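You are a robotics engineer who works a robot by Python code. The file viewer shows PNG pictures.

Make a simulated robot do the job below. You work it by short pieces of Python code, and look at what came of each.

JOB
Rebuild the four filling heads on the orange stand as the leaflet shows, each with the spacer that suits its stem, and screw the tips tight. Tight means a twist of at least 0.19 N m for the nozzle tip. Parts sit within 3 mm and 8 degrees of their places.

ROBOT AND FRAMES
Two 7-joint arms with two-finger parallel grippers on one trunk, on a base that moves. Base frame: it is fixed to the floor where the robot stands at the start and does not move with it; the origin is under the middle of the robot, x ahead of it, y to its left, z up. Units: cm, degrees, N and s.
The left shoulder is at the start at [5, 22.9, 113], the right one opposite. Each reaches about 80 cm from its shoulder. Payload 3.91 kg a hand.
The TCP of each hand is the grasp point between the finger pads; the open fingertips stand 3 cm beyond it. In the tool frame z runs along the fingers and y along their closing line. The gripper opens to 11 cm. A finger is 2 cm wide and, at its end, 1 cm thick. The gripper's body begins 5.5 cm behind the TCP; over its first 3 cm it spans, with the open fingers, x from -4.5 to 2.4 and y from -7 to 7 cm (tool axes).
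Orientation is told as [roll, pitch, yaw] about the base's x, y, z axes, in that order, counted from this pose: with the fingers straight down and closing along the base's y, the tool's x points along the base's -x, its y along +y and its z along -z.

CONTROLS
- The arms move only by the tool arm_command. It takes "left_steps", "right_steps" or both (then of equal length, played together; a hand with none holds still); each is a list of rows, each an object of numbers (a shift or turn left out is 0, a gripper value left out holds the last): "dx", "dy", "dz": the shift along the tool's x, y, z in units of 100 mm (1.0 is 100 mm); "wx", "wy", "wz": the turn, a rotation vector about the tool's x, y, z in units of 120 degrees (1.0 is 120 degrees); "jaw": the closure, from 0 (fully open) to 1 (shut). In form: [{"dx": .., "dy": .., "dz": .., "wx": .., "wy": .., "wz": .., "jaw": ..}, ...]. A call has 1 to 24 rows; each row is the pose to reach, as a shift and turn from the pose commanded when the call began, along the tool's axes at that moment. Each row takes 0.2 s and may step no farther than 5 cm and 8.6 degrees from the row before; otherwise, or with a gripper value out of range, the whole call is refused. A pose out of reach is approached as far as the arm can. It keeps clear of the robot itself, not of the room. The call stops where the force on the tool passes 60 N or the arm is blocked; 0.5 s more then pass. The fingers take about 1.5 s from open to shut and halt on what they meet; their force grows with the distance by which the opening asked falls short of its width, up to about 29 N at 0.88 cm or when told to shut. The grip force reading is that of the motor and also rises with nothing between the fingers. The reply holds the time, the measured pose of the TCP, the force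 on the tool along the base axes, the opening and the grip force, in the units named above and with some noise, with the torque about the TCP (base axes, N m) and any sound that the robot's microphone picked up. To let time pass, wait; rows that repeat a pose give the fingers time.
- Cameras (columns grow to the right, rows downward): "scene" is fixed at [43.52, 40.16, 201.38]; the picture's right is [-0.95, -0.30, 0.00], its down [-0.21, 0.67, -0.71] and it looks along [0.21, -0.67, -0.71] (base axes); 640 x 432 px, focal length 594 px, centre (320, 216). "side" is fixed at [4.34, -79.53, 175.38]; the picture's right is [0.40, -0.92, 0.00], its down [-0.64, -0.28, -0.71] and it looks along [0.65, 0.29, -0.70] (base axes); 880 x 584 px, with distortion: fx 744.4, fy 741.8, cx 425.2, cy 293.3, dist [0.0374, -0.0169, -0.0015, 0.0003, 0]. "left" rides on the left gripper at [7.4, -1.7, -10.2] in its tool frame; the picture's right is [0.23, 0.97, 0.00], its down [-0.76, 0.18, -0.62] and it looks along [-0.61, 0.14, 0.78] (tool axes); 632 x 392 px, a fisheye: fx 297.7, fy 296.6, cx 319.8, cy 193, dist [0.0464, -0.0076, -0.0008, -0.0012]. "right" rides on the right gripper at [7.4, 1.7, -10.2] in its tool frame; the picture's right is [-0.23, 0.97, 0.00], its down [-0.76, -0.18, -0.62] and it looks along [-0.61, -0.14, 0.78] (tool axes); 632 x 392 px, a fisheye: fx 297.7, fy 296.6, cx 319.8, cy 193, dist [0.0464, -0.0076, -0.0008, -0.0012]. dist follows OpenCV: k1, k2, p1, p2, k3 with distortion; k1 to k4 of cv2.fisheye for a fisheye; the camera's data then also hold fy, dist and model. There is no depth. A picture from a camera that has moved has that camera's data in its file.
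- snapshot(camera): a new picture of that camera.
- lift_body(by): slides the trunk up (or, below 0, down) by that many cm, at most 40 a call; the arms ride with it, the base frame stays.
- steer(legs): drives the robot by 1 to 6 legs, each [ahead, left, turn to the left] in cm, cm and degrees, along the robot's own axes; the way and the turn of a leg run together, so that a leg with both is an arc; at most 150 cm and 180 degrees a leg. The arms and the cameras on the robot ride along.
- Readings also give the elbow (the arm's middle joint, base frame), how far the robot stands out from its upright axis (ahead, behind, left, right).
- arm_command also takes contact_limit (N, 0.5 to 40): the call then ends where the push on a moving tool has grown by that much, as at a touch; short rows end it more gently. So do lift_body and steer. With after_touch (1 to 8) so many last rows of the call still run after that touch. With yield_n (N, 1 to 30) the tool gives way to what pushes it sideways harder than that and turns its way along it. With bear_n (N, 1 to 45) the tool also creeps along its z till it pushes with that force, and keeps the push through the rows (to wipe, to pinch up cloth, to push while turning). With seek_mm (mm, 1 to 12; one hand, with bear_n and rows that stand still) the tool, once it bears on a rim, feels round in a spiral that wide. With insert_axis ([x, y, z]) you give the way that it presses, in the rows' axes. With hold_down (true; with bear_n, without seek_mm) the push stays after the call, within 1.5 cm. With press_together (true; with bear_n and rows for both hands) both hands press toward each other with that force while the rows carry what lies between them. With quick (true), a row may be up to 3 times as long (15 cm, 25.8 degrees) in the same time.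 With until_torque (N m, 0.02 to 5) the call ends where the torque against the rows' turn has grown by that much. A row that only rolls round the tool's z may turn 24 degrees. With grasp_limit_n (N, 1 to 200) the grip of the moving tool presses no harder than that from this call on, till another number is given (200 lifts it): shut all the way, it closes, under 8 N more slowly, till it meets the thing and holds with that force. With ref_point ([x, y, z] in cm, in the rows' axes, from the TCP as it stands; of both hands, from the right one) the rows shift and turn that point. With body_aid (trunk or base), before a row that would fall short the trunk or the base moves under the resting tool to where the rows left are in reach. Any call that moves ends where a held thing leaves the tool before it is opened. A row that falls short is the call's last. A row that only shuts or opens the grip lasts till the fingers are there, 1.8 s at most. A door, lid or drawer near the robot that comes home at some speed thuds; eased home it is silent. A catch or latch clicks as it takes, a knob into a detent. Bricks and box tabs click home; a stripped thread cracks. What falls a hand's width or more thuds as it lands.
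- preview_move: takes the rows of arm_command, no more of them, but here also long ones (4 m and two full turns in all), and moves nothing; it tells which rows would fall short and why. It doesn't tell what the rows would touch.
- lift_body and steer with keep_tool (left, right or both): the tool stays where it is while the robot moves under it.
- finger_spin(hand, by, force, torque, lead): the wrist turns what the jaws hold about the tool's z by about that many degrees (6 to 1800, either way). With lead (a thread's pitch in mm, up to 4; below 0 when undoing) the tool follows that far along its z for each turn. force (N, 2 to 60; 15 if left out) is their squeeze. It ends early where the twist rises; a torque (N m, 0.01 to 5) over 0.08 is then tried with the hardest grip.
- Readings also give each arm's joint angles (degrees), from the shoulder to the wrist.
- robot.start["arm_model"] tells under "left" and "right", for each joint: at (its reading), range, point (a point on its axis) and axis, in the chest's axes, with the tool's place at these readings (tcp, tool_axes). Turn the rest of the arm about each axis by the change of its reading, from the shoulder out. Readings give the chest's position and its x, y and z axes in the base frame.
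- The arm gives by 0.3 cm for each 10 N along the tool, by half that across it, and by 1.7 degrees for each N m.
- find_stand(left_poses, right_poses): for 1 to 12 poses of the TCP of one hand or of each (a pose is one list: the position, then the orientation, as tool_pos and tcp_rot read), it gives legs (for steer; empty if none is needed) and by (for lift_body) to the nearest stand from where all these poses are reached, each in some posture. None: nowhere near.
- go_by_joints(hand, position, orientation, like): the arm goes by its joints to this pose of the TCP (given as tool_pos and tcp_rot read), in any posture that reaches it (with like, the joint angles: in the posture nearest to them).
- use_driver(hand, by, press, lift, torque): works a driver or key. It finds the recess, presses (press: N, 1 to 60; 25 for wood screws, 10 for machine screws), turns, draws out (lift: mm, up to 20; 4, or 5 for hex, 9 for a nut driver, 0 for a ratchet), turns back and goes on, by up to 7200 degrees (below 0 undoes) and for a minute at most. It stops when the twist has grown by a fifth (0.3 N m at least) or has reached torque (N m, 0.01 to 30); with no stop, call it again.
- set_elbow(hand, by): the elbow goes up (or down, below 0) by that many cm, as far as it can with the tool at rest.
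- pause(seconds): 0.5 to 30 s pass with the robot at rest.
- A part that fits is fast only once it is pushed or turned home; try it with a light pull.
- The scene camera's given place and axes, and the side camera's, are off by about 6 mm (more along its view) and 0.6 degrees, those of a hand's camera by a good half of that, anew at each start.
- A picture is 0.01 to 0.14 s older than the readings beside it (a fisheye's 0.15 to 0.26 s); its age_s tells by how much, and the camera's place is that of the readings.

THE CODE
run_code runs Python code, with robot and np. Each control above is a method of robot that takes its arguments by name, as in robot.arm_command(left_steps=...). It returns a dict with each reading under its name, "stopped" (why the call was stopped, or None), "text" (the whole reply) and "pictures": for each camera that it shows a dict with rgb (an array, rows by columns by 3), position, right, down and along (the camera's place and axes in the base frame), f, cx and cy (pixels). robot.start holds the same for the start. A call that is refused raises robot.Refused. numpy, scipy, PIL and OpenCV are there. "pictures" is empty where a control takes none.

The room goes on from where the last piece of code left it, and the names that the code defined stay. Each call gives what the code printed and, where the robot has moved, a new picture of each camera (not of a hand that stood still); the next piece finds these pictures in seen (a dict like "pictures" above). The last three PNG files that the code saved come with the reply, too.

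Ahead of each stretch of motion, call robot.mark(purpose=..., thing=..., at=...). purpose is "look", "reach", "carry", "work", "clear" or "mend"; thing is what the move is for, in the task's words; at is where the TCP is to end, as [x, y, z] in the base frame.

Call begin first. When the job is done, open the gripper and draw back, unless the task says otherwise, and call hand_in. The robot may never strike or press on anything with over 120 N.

Request:
begin()

```text
The code runs in /workdir/runs/start0.
clock: 0.0
left_tool_pos: [41.32, -4.28, 111.77]
left_tcp_rot: [0.1, 0.0, 0.1]
left_wrist_force: [-0.1, 0.3, -0.1]
left_wrist_torque: [-0.02, 0.0, -0.01]
left_grip_width: 11.0
left_gripper_force: 0.0
left_joint angles: [101.0, 3.6, -70.2, 81.5, 98.5, -111.6, 81.5]
left_elbow: [35.32, 22.9, 119.39]
right_tool_pos: [28.8, -30.08, 115.64]
right_tcp_rot: [0.0, 0.1, -0.1]
right_wrist_force: [0.1, -0.5, -0.6]
right_wrist_torque: [-0.01, -0.01, 0.0]
right_grip_width: 11.01
right_gripper_force: 0.1
right_joint angles: [-1.1, 118.0, 34.6, 122.2, -48.3, 99.2, -135.1]
right_elbow: [7.04, -49.61, 128.51]
trunk travel left (down, up): [-35.0, 15.3]
robot x, y, heading: [0.28, -0.23, -0.2]
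stands out: [46.0, 29.5, 29.5, 57.1]
chest position: [-0.04, -0.0, 112.95]
chest axes: [[1.0, 0.0, 0.0], [0.0, 1.0, 0.0], [0.0, 0.0, 1.0]]
at 0 s; pictures: scene, right, left, side
```

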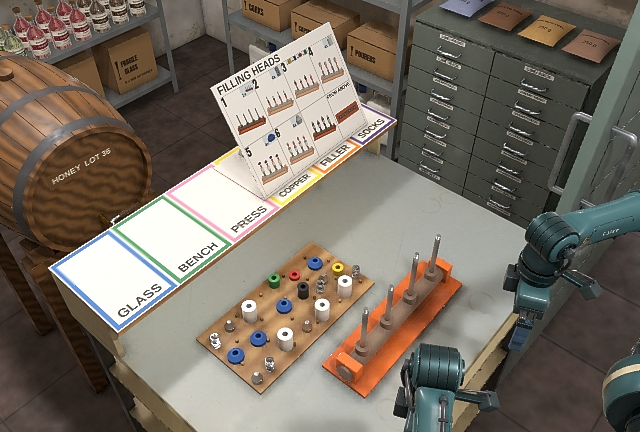

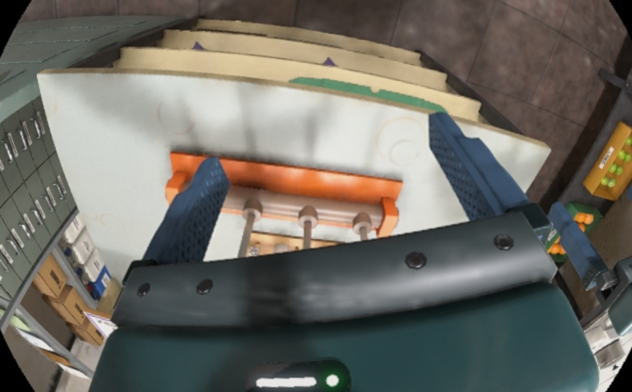

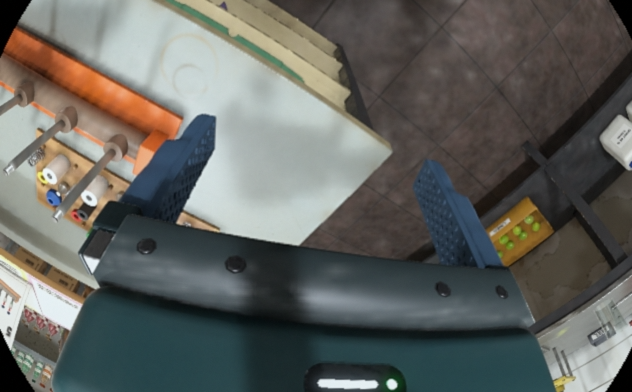

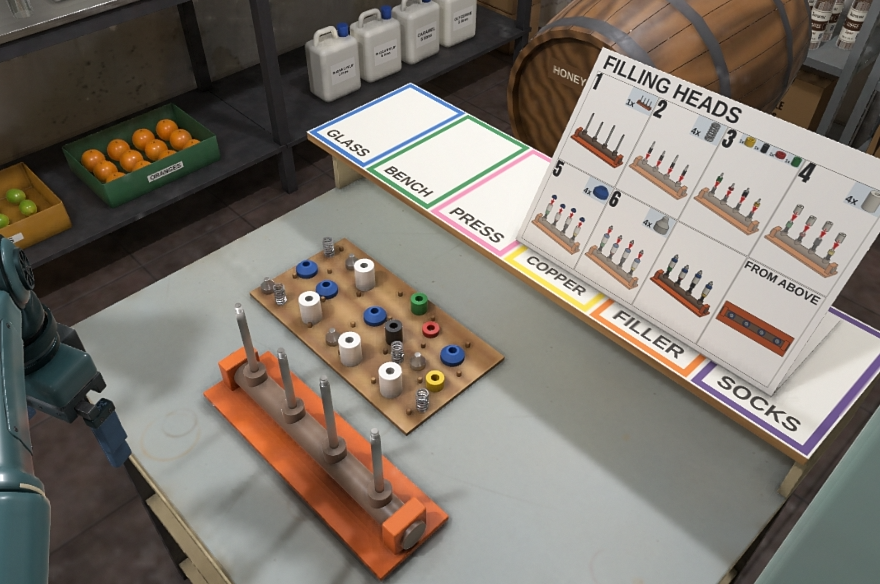

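```python
import cv2, os
from PIL import Image
print(robot.start.keys())
P=robot.start['pictures']
for k,v in P.items():
    print(k,{a:(b if a!='rgb' else b.shape) for a,b in v.items()})
def crop(img,x0,y0,x1,y1,s,name):
    c=img[y0:y1,x0:x1]
    c=cv2.resize(c,None,fx=s,fy=s,interpolation=cv2.INTER_CUBIC)
    Image.fromarray(c).save(name)
crop(P['side']['rgb'],510,40,880,400,4,'a.png')
crop(P['side']['rgb'],190,220,520,584,4,'b.png')
crop(P['scene']['rgb'],180,210,480,410,5,'c.png')
print(robot.start['arm_model'])
print(os.listdir('.'))
```

```text
dict_keys(['stopped', 'text', 'clock', 'left_tool_pos', 'left_tcp_rot', 'left_wrist_force', 'left_wrist_torque', 'left_grip_width', 'left_gripper_force', 'left_joint angles', 'left_elbow', 'right_tool_pos', 'right_tcp_rot', 'right_wrist_force', 'right_wrist_torque', 'right_grip_width', 'right_gripper_force', 'right_joint angles', 'right_elbow', 'trunk travel left (down, up)', 'robot x, y, heading', 'stands out', 'chest position', 'chest axes', 'pictures', 'arm_model'])
scene {'position': array([ 43.52,  40.16, 201.38]), 'right': array([-0.9539, -0.3003,  0.    ]), 'down': array([-0.2124,  0.6748, -0.7067]), 'along': array([ 0.2122, -0.6741, -0.7075]), 'f': 593.5, 'cx': 320.0, 'cy': 216.0, 'age_s': 0.044, 'rgb': (432, 640, 3)}
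right {'position': array([ 21.49, -28.28, 125.87]), 'right': array([2.284e-01, 9.736e-01, 8.000e-04]), 'down': array([ 0.7608, -0.179 ,  0.6238]), 'along': array([ 0.6074, -0.1419, -0.7816]), 'f': 297.7, 'cx': 319.8, 'cy': 193.0, 'fy': 296.6, 'dist': array([ 0.0464, -0.0076, -0.0008, -0.0012]), 'model': 'fisheye', 'age_s': 0.172, 'rgb': (392, 632, 3)}
left {'position': array([ 34.04,  -6.01, 121.99]), 'right': array([-0.23  ,  0.9732, -0.0011]), 'down': array([0.761 , 0.1805, 0.6232]), 'along': array([ 0.6066,  0.1425, -0.7821]), 'f': 297.7, 'cx': 319.8, 'cy': 193.0, 'fy': 296.6, 'dist': array([ 0.0464, -0.0076, -0.0008, -0.0012]), 'model': 'fisheye', 'age_s': 0.205, 'rgb': (392, 632, 3)}
side {'position': array([  4.34, -79.53, 175.38]), 'right': array([ 0.4023, -0.9155,  0.    ]), 'down': array([-0.641 , -0.2817, -0.7139]), 'along': array([ 0.6536,  0.2872, -0.7002]), 'f': 744.4, 'cx': 425.2, 'cy': 293.3, 'fy': 741.8, 'dist': array([ 0.0374, -0.0169, -0.0015,  0.0003,  0.    ]), 'model': 'radial', 'age_s': 0.028, 'rgb': (584, 880, 3)}
{'left': {'at': [100.97, 3.58, -70.18, 81.47, 98.48, -111.61, 81.5], 'range': [[-66.0, 170.0], [-23.0, 147.0], [-147.0, 147.0], [2.0, 144.0], [-164.0, 164.0], [-115.0, 115.0], [-172.0, 172.0]], 'point': [[5.0, 16.46, 0.0], [5.0, 22.9, 0.0], [14.11, 23.48, 1.77], [35.36, 22.96, 6.58], [38.63, 14.53, 10.39], [41.45, -4.22, 17.9], [41.45, -4.22, 12.4]], 'axis': [[0.0, -1.0, 0.0], [-0.1903, 0.0, 0.9817], [-0.9798, -0.0624, -0.1899], [0.1998, -0.3384, -0.9196], [-0.1385, 0.9193, -0.3684], [-0.9889, -0.1489, 0.0002], [0.0002, 0.0001, 1.0]], 'slides': [False, False, False, False, False, False, False], 'tcp': [41.45, -4.22, -1.1], 'tool_axes': [[-1.0, -0.0011, 0.0002], [-0.0011, 1.0, -0.0001], [-0.0002, -0.0001, -1.0]]}, 'right': {'at': [-1.06, 118.0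, 34.6, 122.2, -48.34, 99.24, -135.06], 'range': [[-66.0, 170.0], [-23.0, 147.0], [-147.0, 147.0], [2.0, 144.0], [-164.0, 164.0], [-115.0, 115.0], [-172.0, 172.0]], 'point': [[5.0, -16.46, 0.0], [5.0, -22.9, 0.0], [5.08, -31.11, 4.36], [6.93, -49.74, 15.52], [14.55, -44.27, 18.38], [28.82, -30.07, 21.67], [28.83, -30.07, 16.17]], 'axis': [[0.0, -1.0, 0.0], [-0.9998, 0.0, 0.0185], [0.0087, -0.883, 0.4693], [-0.5543, 0.3864, 0.7372], [0.6996, 0.6961, 0.1612], [-0.7053, 0.7089, -0.0003], [0.0007, 0.0003, -1.0]], 'slides': [False, False, False, False, False, False, False], 'tcp': [28.84, -30.06, 2.67], 'tool_axes': [[-1.0, 0.0015, -0.0007], [0.0015, 1.0, 0.0003], [0.0007, 0.0003, -1.0]]}}
['now.json', '.link', '.new', 'a.png', '.mark', 'c.png', '.shown', 'printed.txt', 'pics', 'b.png']
at 0 s; pictures: a.png, b.png, c.png
```

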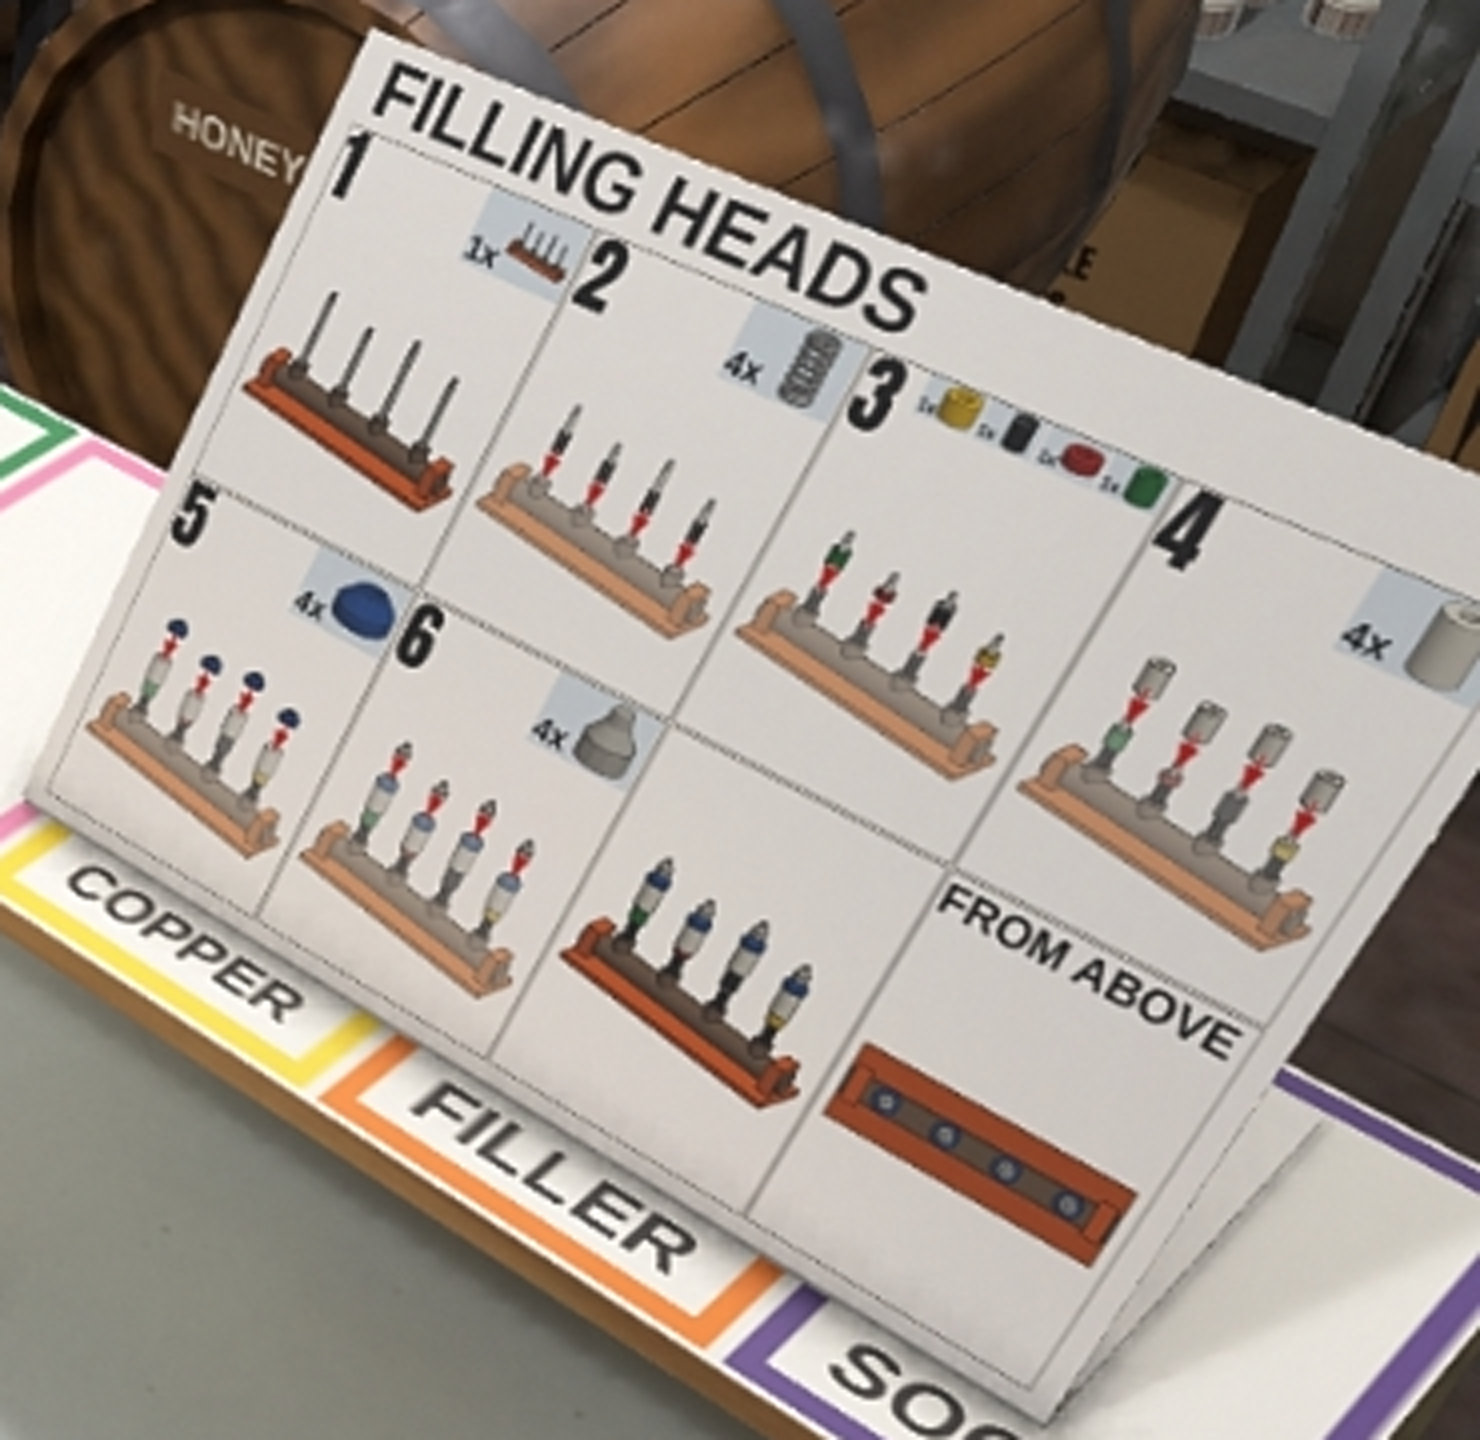

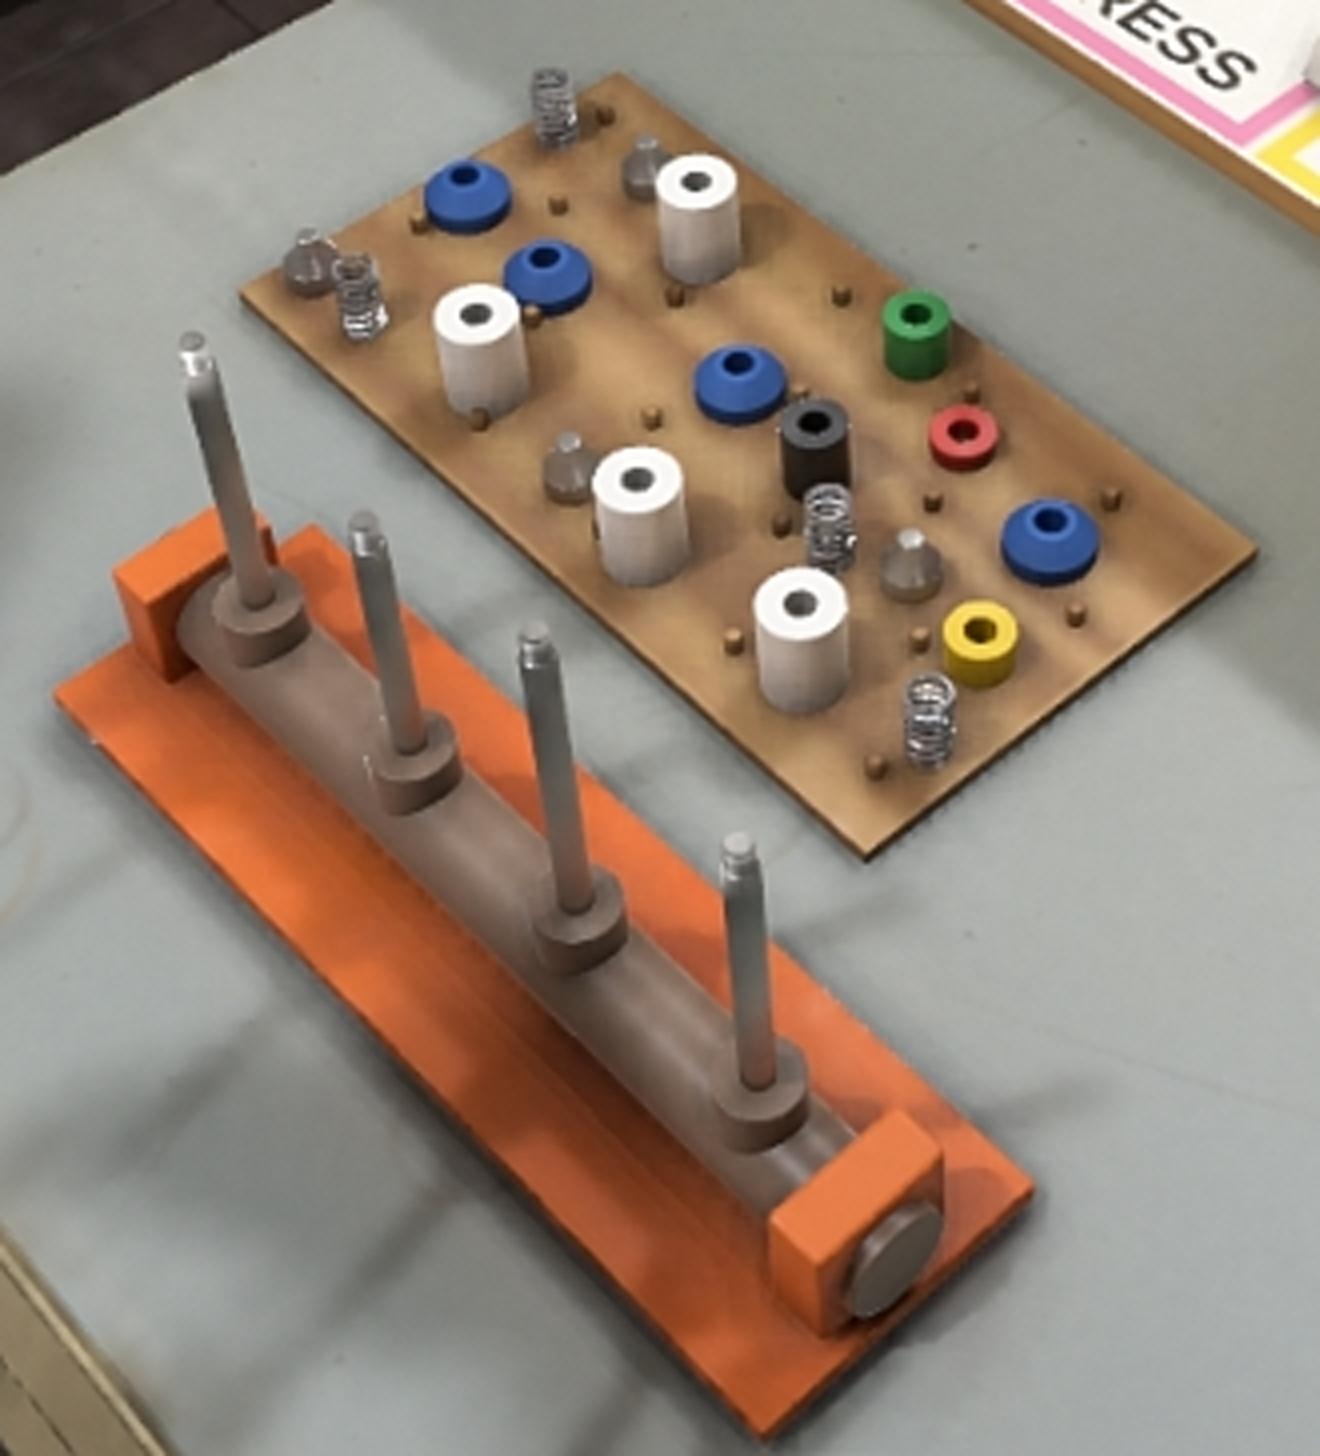

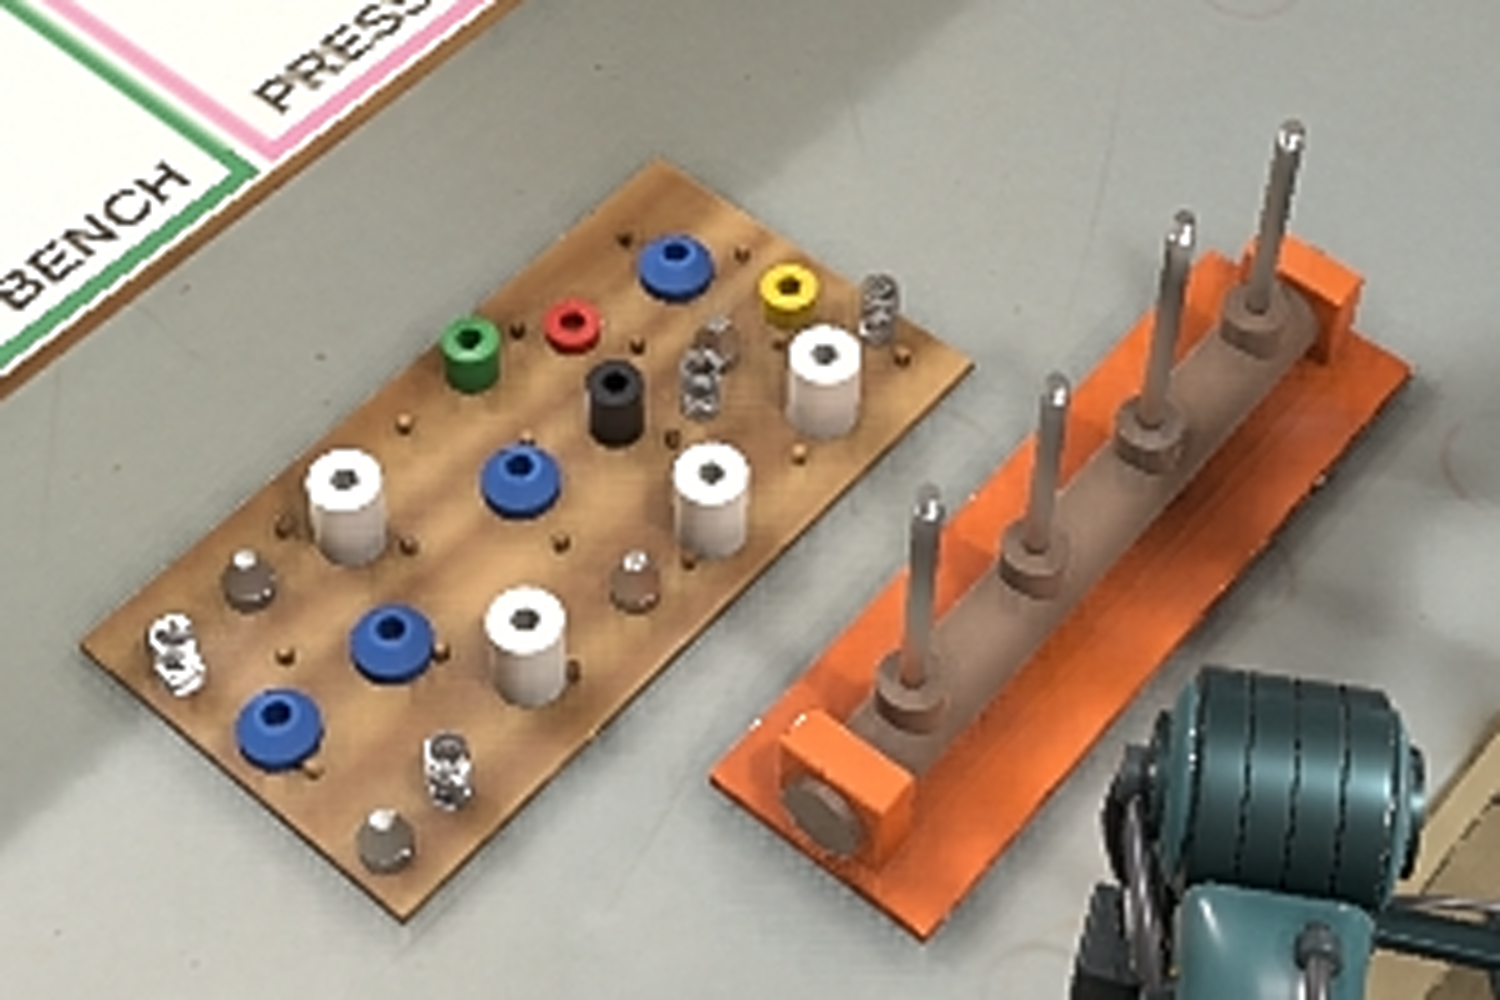

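```python
def avg(cam,n=8):
    ims=[];
    for i in range(n):
        r=robot.snapshot(camera=cam)
        p=r['pictures'][cam]
        ims.append(p['rgb'].astype(np.float32))
    q=dict(p); q['rgb']=np.clip(np.mean(ims,0)+0.5,0,255).astype(np.uint8); q['flt']=np.mean(ims,0)
    return q
S0=avg('side',10); C0=avg('scene',10)
R0=avg('right',6); L0=avg('left',6)
def crop(img,x0,y0,x1,y1,s,name):
    c=img[y0:y1,x0:x1]
    c=cv2.resize(c,None,fx=s,fy=s,interpolation=cv2.INTER_LANCZOS4)
    Image.fromarray(c).save(name)
crop(S0['rgb'],560,90,760,260,8,'a.png')
crop(S0['rgb'],640,120,880,330,6,'b.png')
crop(C0['rgb'],200,10,400,210,7,'c.png')
r=robot.snapshot(camera='side'); print(r['text'])
```

```text
taken
at 0 s; pictures: a.png, b.png, c.png
```

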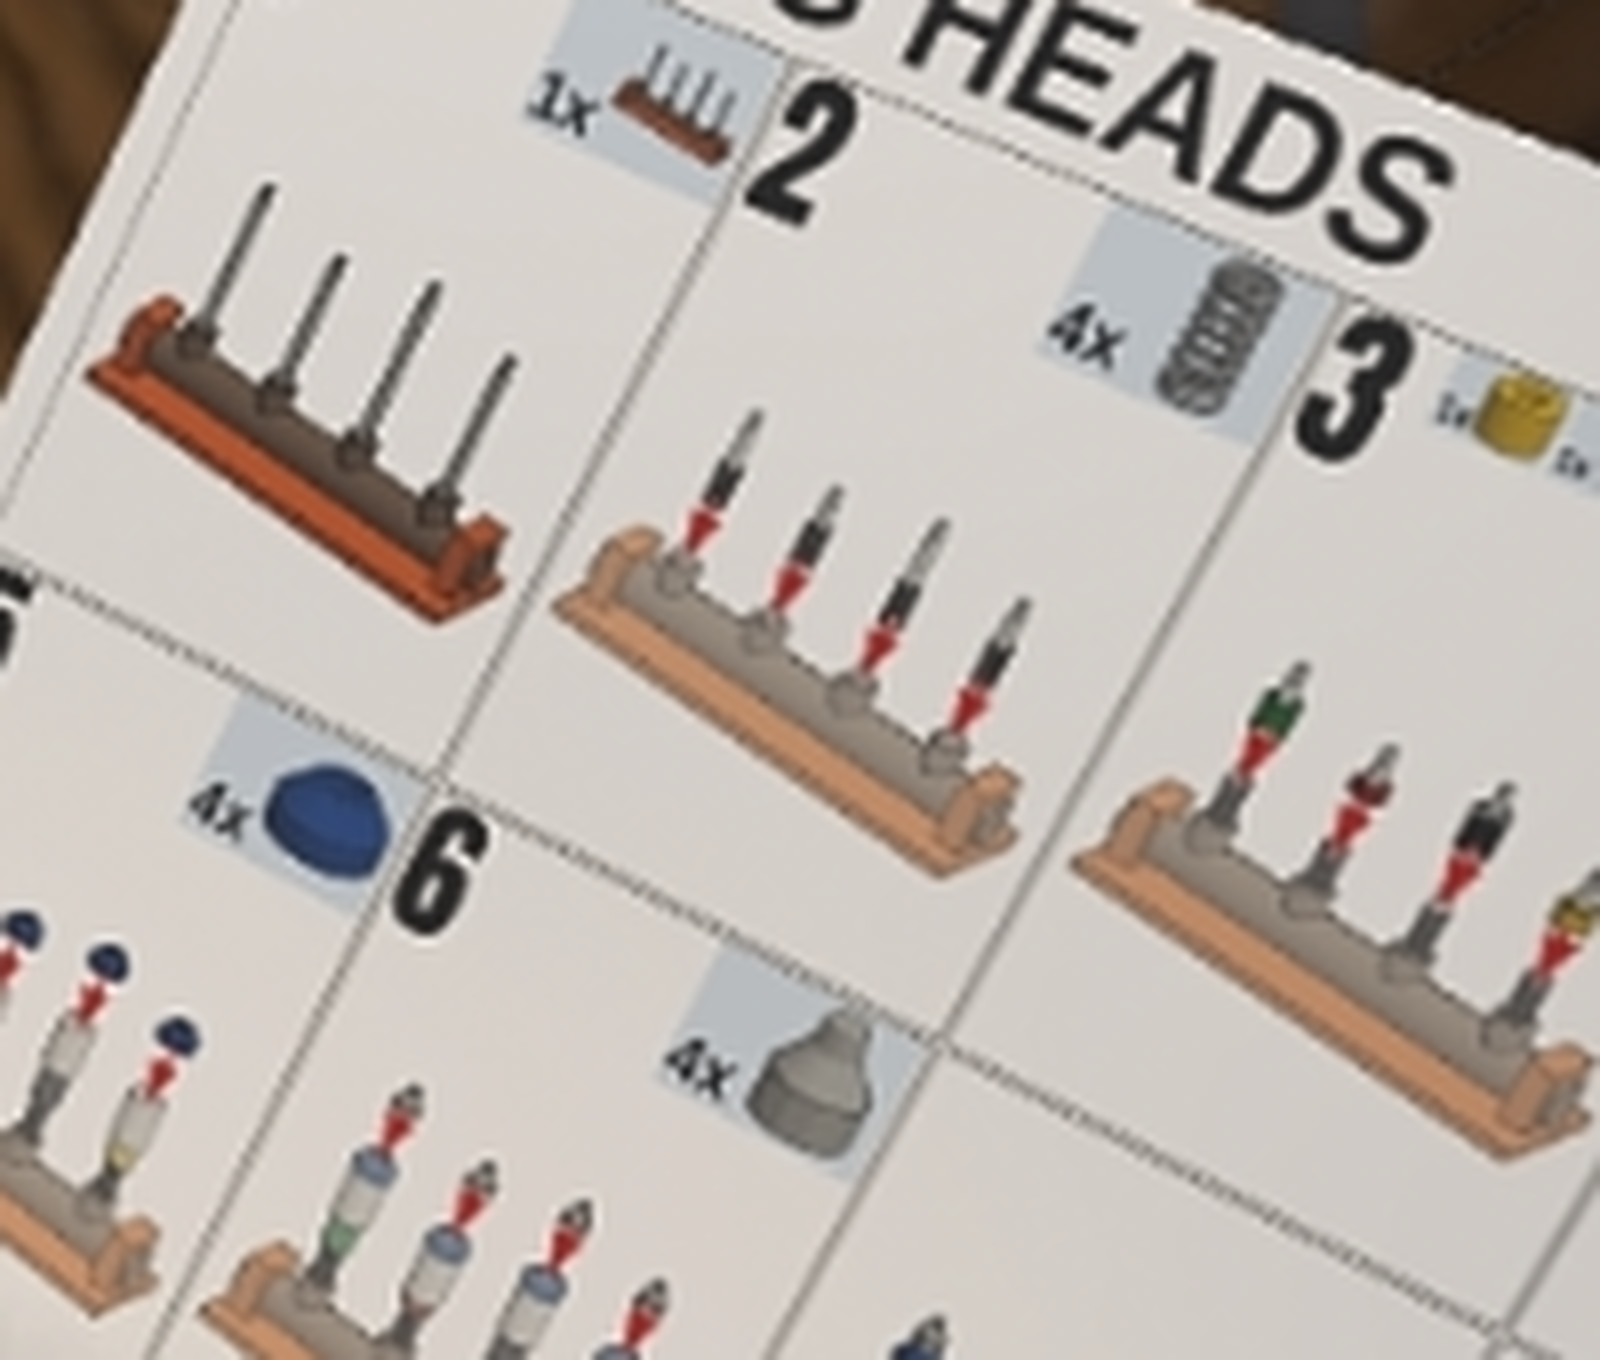

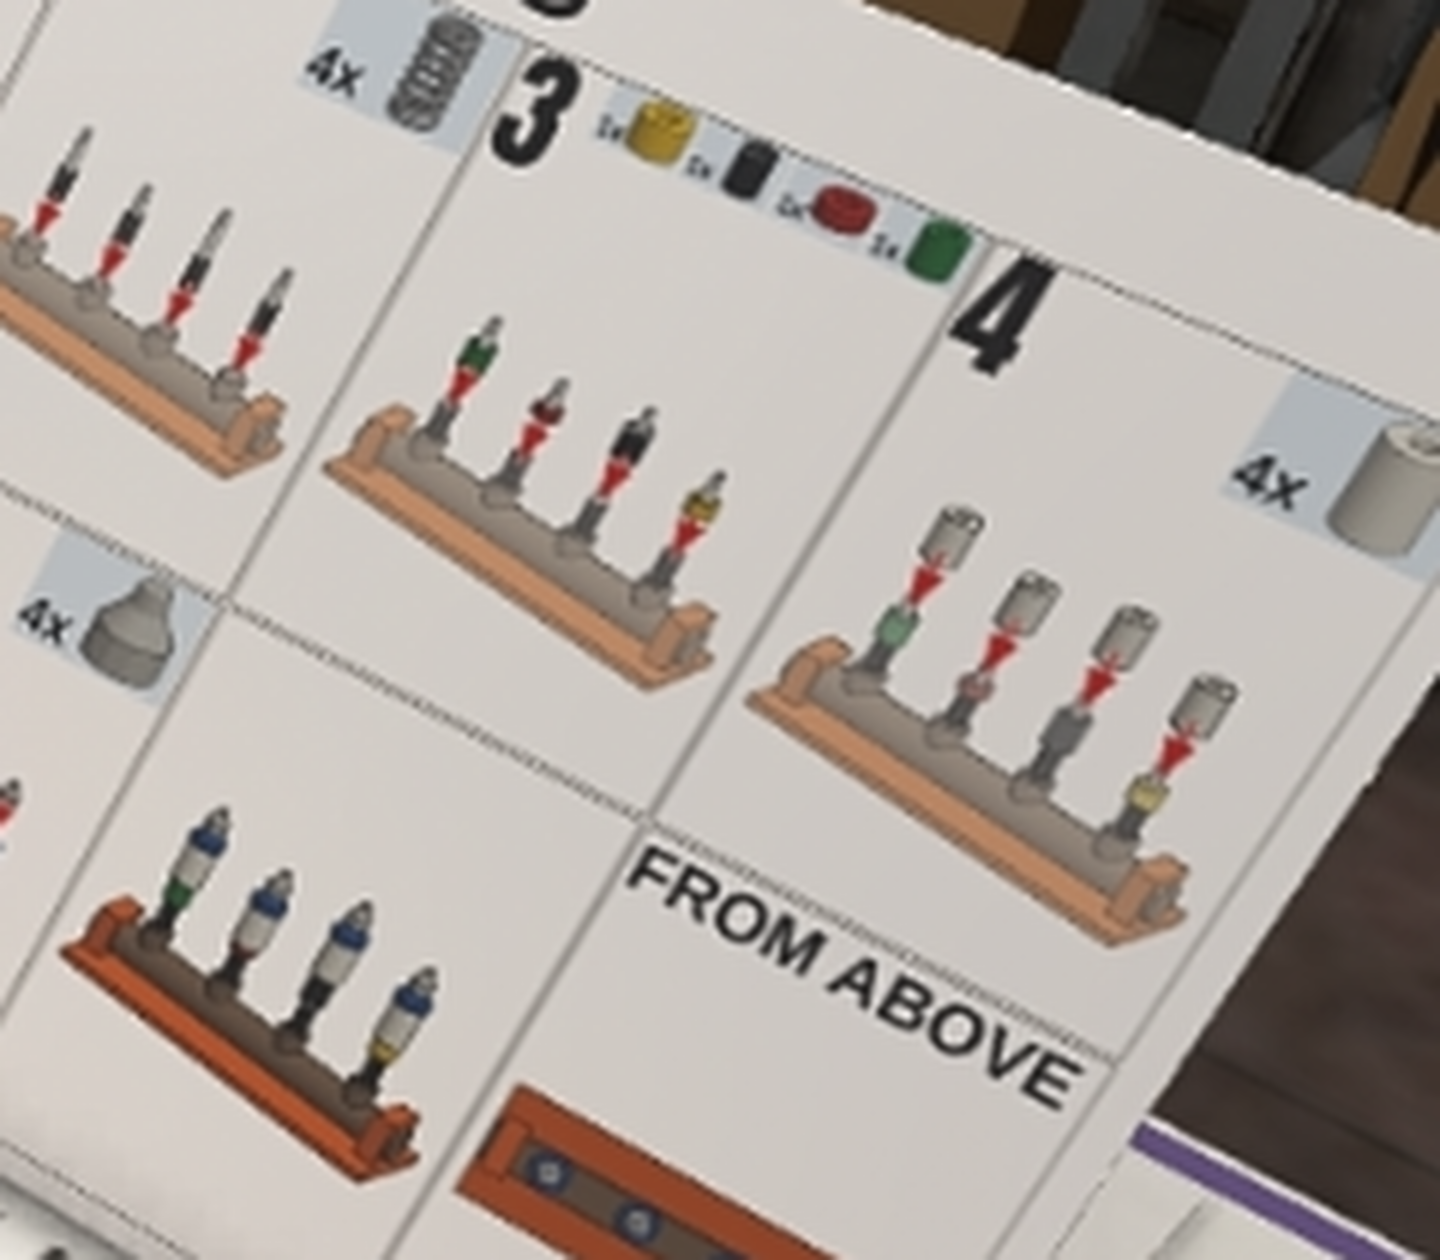

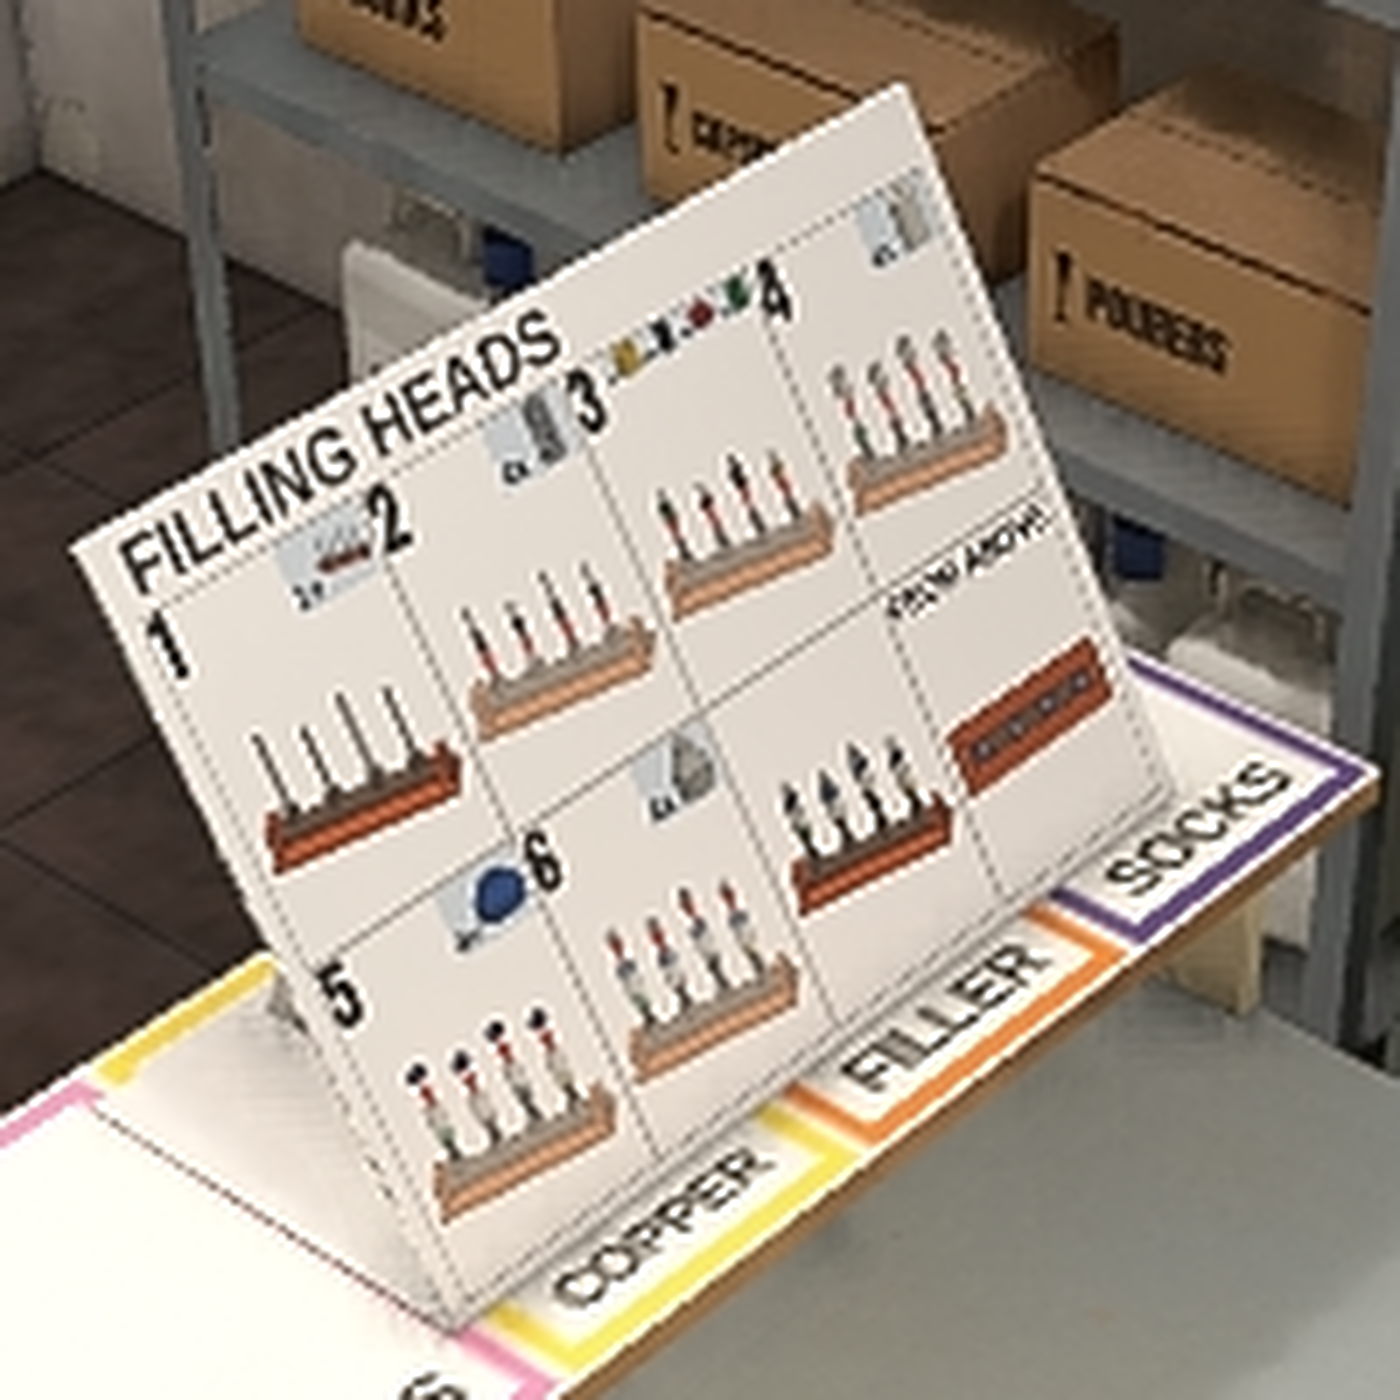

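```python
from scipy.spatial.transform import Rotation as Rot
from scipy.optimize import least_squares
def camR(c):
    M=np.array([c['right'],c['down'],c['along']],float)
    u,s,vt=np.linalg.svd(M); return u@vt
def proj(c,X):
    X=np.atleast_2d(np.array(X,float))
    Y=(X-c['position'])@camR(c).T
    fx=c['f']; fy=c.get('fy',fx); m=c.get('model')
    if m=='fisheye':
        r=np.hypot(Y[:,0],Y[:,1]); th=np.arctan2(r,Y[:,2]); k=c['dist']
        td=th*(1+k[0]*th**2+k[1]*th**4+k[2]*th**6+k[3]*th**8)
        x=Y[:,0]/np.maximum(r,1e-9)*td; y=Y[:,1]/np.maximum(r,1e-9)*td
    else:
        x=Y[:,0]/Y[:,2]; y=Y[:,1]/Y[:,2]
        if m=='radial':
            k1,k2,p1,p2,k3=c['dist']; r2=x*x+y*y; d=1+k1*r2+k2*r2**2+k3*r2**3
            x,y=x*d+2*p1*x*y+p2*(r2+2*x*x), y*d+p1*(r2+2*y*y)+2*p2*x*y
    return np.stack([fx*x+c['cx'],fy*y+c['cy']],1)
def ray(c,uv):
    fx=c['f']; fy=c.get('fy',fx); m=c.get('model')
    x=(uv[0]-c['cx'])/fx; y=(uv[1]-c['cy'])/fy
    if m=='fisheye':
        td=np.hypot(x,y); th=td; k=c['dist']
        for i in range(20): th=td/(1+k[0]*th**2+k[1]*th**4+k[2]*th**6+k[3]*th**8)
        d=np.array([x/max(td,1e-9)*np.sin(th),y/max(td,1e-9)*np.sin(th),np.cos(th)])
    else:
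        if m=='radial':
            k1,k2,p1,p2,k3=c['dist']; x0,y0=x,y
            for i in range(20):
                r2=x*x+y*y; dd=1+k1*r2+k2*r2**2+k3*r2**3
                x,y=(x0-2*p1*x*y-p2*(r2+2*x*x))/dd,(y0-p1*(r2+2*y*y)-2*p2*x*y)/dd
        d=np.array([x,y,1.]); d/=np.linalg.norm(d)
    return camR(c).T@d
def tri(obs):
    A=np.zeros((3,3)); b=np.zeros(3)
    for c,uv in obs:
        d=ray(c,uv); M=np.eye(3)-np.outer(d,d); A+=M; b+=M@c['position']
    X=np.linalg.solve(A,b)
    return X,[np.round(proj(c,X)[0]-uv,2) for c,uv in obs]
def onz(c,uv,z):
    d=ray(c,uv); t=(z-c['position'][2])/d[2]; return c['position']+t*d
def unc(p,x0,y0,s): return np.array([x0+(p[0]+0.5)/s-0.5,y0+(p[1]+0.5)/s-0.5])
us=lambda p:unc(p,190,220,4); uc=lambda p:unc(p,180,210,5)
pairs={
'st1':((193,341),(929,492)),'st2':((363,520),(1056,380)),'st3':((534,631),(1184,218)),'st4':((738,843),(1291,128)),
'W1':((697,180),(344,479)),'W2':((476,314),(525,619)),'W3':((638,479),(711,472)),'W4':((800,603),(824,354)),
'B1':((465,174),(277,713)),'B2':((545,256),(391,628)),'B3':((739,361),(520,466)),'B4':((1050,518),(675,252)),
'G':((915,313),(470,339)),'R':((964,429),(572,320)),'K':((815,421),(615,382)),'Y':((981,628),(789,285)),
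'T1':((309,238),(382,819)),'T2':((647,145),(245,558)),'T3':((569,441),(636,559)),'T4':((910,539),(718,322)),
'S1':((550,82),(170,632)),'S2':((354,270),(446,750)),'S3':((827,500),(700,365)),'S4':((930,690),(879,290)),
'tc1':((240,292),(403,918)),'tc2':((617,71),(80,648)),'tc3':((1258,549),(657,156)),'tc4':((867,853),(973,364)),
'sc1':((53,694),(924,934)),'sc2':((314,523),(710,778)),'sc3':((1033,1187),(1214,251)),'sc4':((762,1432),(1412,370)),
'c1':((259,598),(911,682)),'c2':((412,745),(1035,544)),'c3':((577,903),(1150,420)),'c4':((760,1080),(1254,308)),
}
X0={}
for k,(a,b) in pairs.items():
    X,e=tri([(S0,us(a)),(C0,uc(b))]); X0[k]=X
    print(k,np.round(X,2),e)
crop(R0['rgb'],150,130,420,280,5,'a.png')
crop(L0['rgb'],0,20,230,260,6,'b.png')
```

```text
st1 [ 56.52 -29.45 105.98] [array([-3.68,  3.58]), array([-2.36, -2.41])]
st2 [ 53.14 -37.69 104.41] [array([-3.89,  3.89]), array([-2.35, -2.34])]
st3 [ 49.69 -45.98 106.82] [array([-4.42,  4.57]), array([-2.48, -2.46])]
st4 [ 46.31 -54.2  105.18] [array([-4.92,  5.25]), array([-2.6 , -2.53])]
W1 [ 84.08 -32.82  91.35] [array([-2.66,  3.07]), array([-1.82, -2.36])]
W2 [ 73.66 -28.25  91.16] [array([-2.74,  2.93]), array([-1.9 , -2.21])]
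W3 [ 68.29 -38.34  91.17] [array([-3.2 ,  3.45]), array([-2.05, -2.33])]
W4 [ 65.26 -46.57  91.15] [array([-3.41,  3.76]), array([-2.06, -2.33])]
B1 [ 83.03 -21.97  88.67] [array([-2.51,  2.75]), array([-1.85, -2.28])]
B2 [ 79.93 -27.6   88.6 ] [array([-2.67,  2.93]), array([-1.89, -2.3 ])]
B3 [ 77.54 -37.83  88.63] [array([-3.09,  3.47]), array([-2.02, -2.49])]
B4 [ 74.65 -52.59  88.72] [array([-3.36,  3.88]), array([-1.95, -2.48])]
G [ 82.14 -43.62  89.54] [array([-2.87,  3.36]), array([-1.8 , -2.37])]
R [ 78.31 -47.44  87.97] [array([-3.06,  3.54]), array([-1.86, -2.39])]
K [ 74.46 -42.75  90.19] [array([-3.22,  3.63]), array([-2.02, -2.47])]
Y [ 68.63 -52.27  88.66] [array([-3.57,  4.03]), array([-2.08, -2.47])]
T1 [ 76.57 -18.28  89.07] [array([-2.54,  2.63]), array([-1.89, -2.19])]
T2 [ 87.35 -28.66  89.28] [array([-2.17,  2.51]), array([-1.55, -2.01])]
T3 [ 70.49 -33.99  89.26] [array([-2.98,  3.19]), array([-1.99, -2.26])]
T4 [ 71.06 -48.34  89.38] [array([-3.23,  3.65]), array([-1.94, -2.33])]
S1 [ 88.48 -23.4   90.26] [array([-1.89,  2.17]), array([-1.4 , -1.81])]
S2 [ 74.89 -21.67  90.02] [array([-2.51,  2.61]), array([-1.82, -2.1 ])]
S3 [ 70.92 -44.94  90.19] [array([-3.33,  3.72]), array([-2.04, -2.44])]
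S4 [ 64.1  -52.15  90.11] [array([-4.09,  4.55]), array([-2.36, -2.7 ])]
tc1 [ 74.74 -15.54  86.45] [array([-2.58,  2.58]), array([-1.95, -2.19])]
tc2 [ 93.61 -23.53  86.77] [array([-2.52,  2.94]), array([-1.89, -2.51])]
tc3 [ 77.99 -60.05  86.92] [array([-2.96,  3.49]), array([-1.63, -2.17])]
tc4 [ 59.09 -51.89  86.49] [array([-4.18,  4.56]), array([-2.45, -2.59])]
sc1 [ 53.57 -21.26  86.69] [array([-3.27,  2.92]), array([-2.25, -2.05])]
sc2 [ 64.43 -25.66  86.84] [array([-3.5 ,  3.44]), array([-2.42, -2.52])]
sc3 [ 49.14 -62.34  86.96] [array([-4.92,  5.52]), array([-2.67, -2.59])]
sc4 [ 38.48 -57.83  86.63] [array([-5.46,  5.94]), array([-3.03, -2.46])]
c1 [ 56.61 -29.3   92.64] [array([-3.86,  3.71]), array([-2.55, -2.48])]
c2 [ 53.14 -37.74  92.73] [array([-3.84,  3.82]), array([-2.4 , -2.29])]
c3 [ 49.69 -46.01  92.79] [array([-4.21,  4.33]), array([-2.49, -2.32])]
c4 [ 46.33 -54.27  92.55] [array([-4.52,  4.84]), array([-2.53, -2.32])]
at 0 s; pictures: a.png, b.png
```

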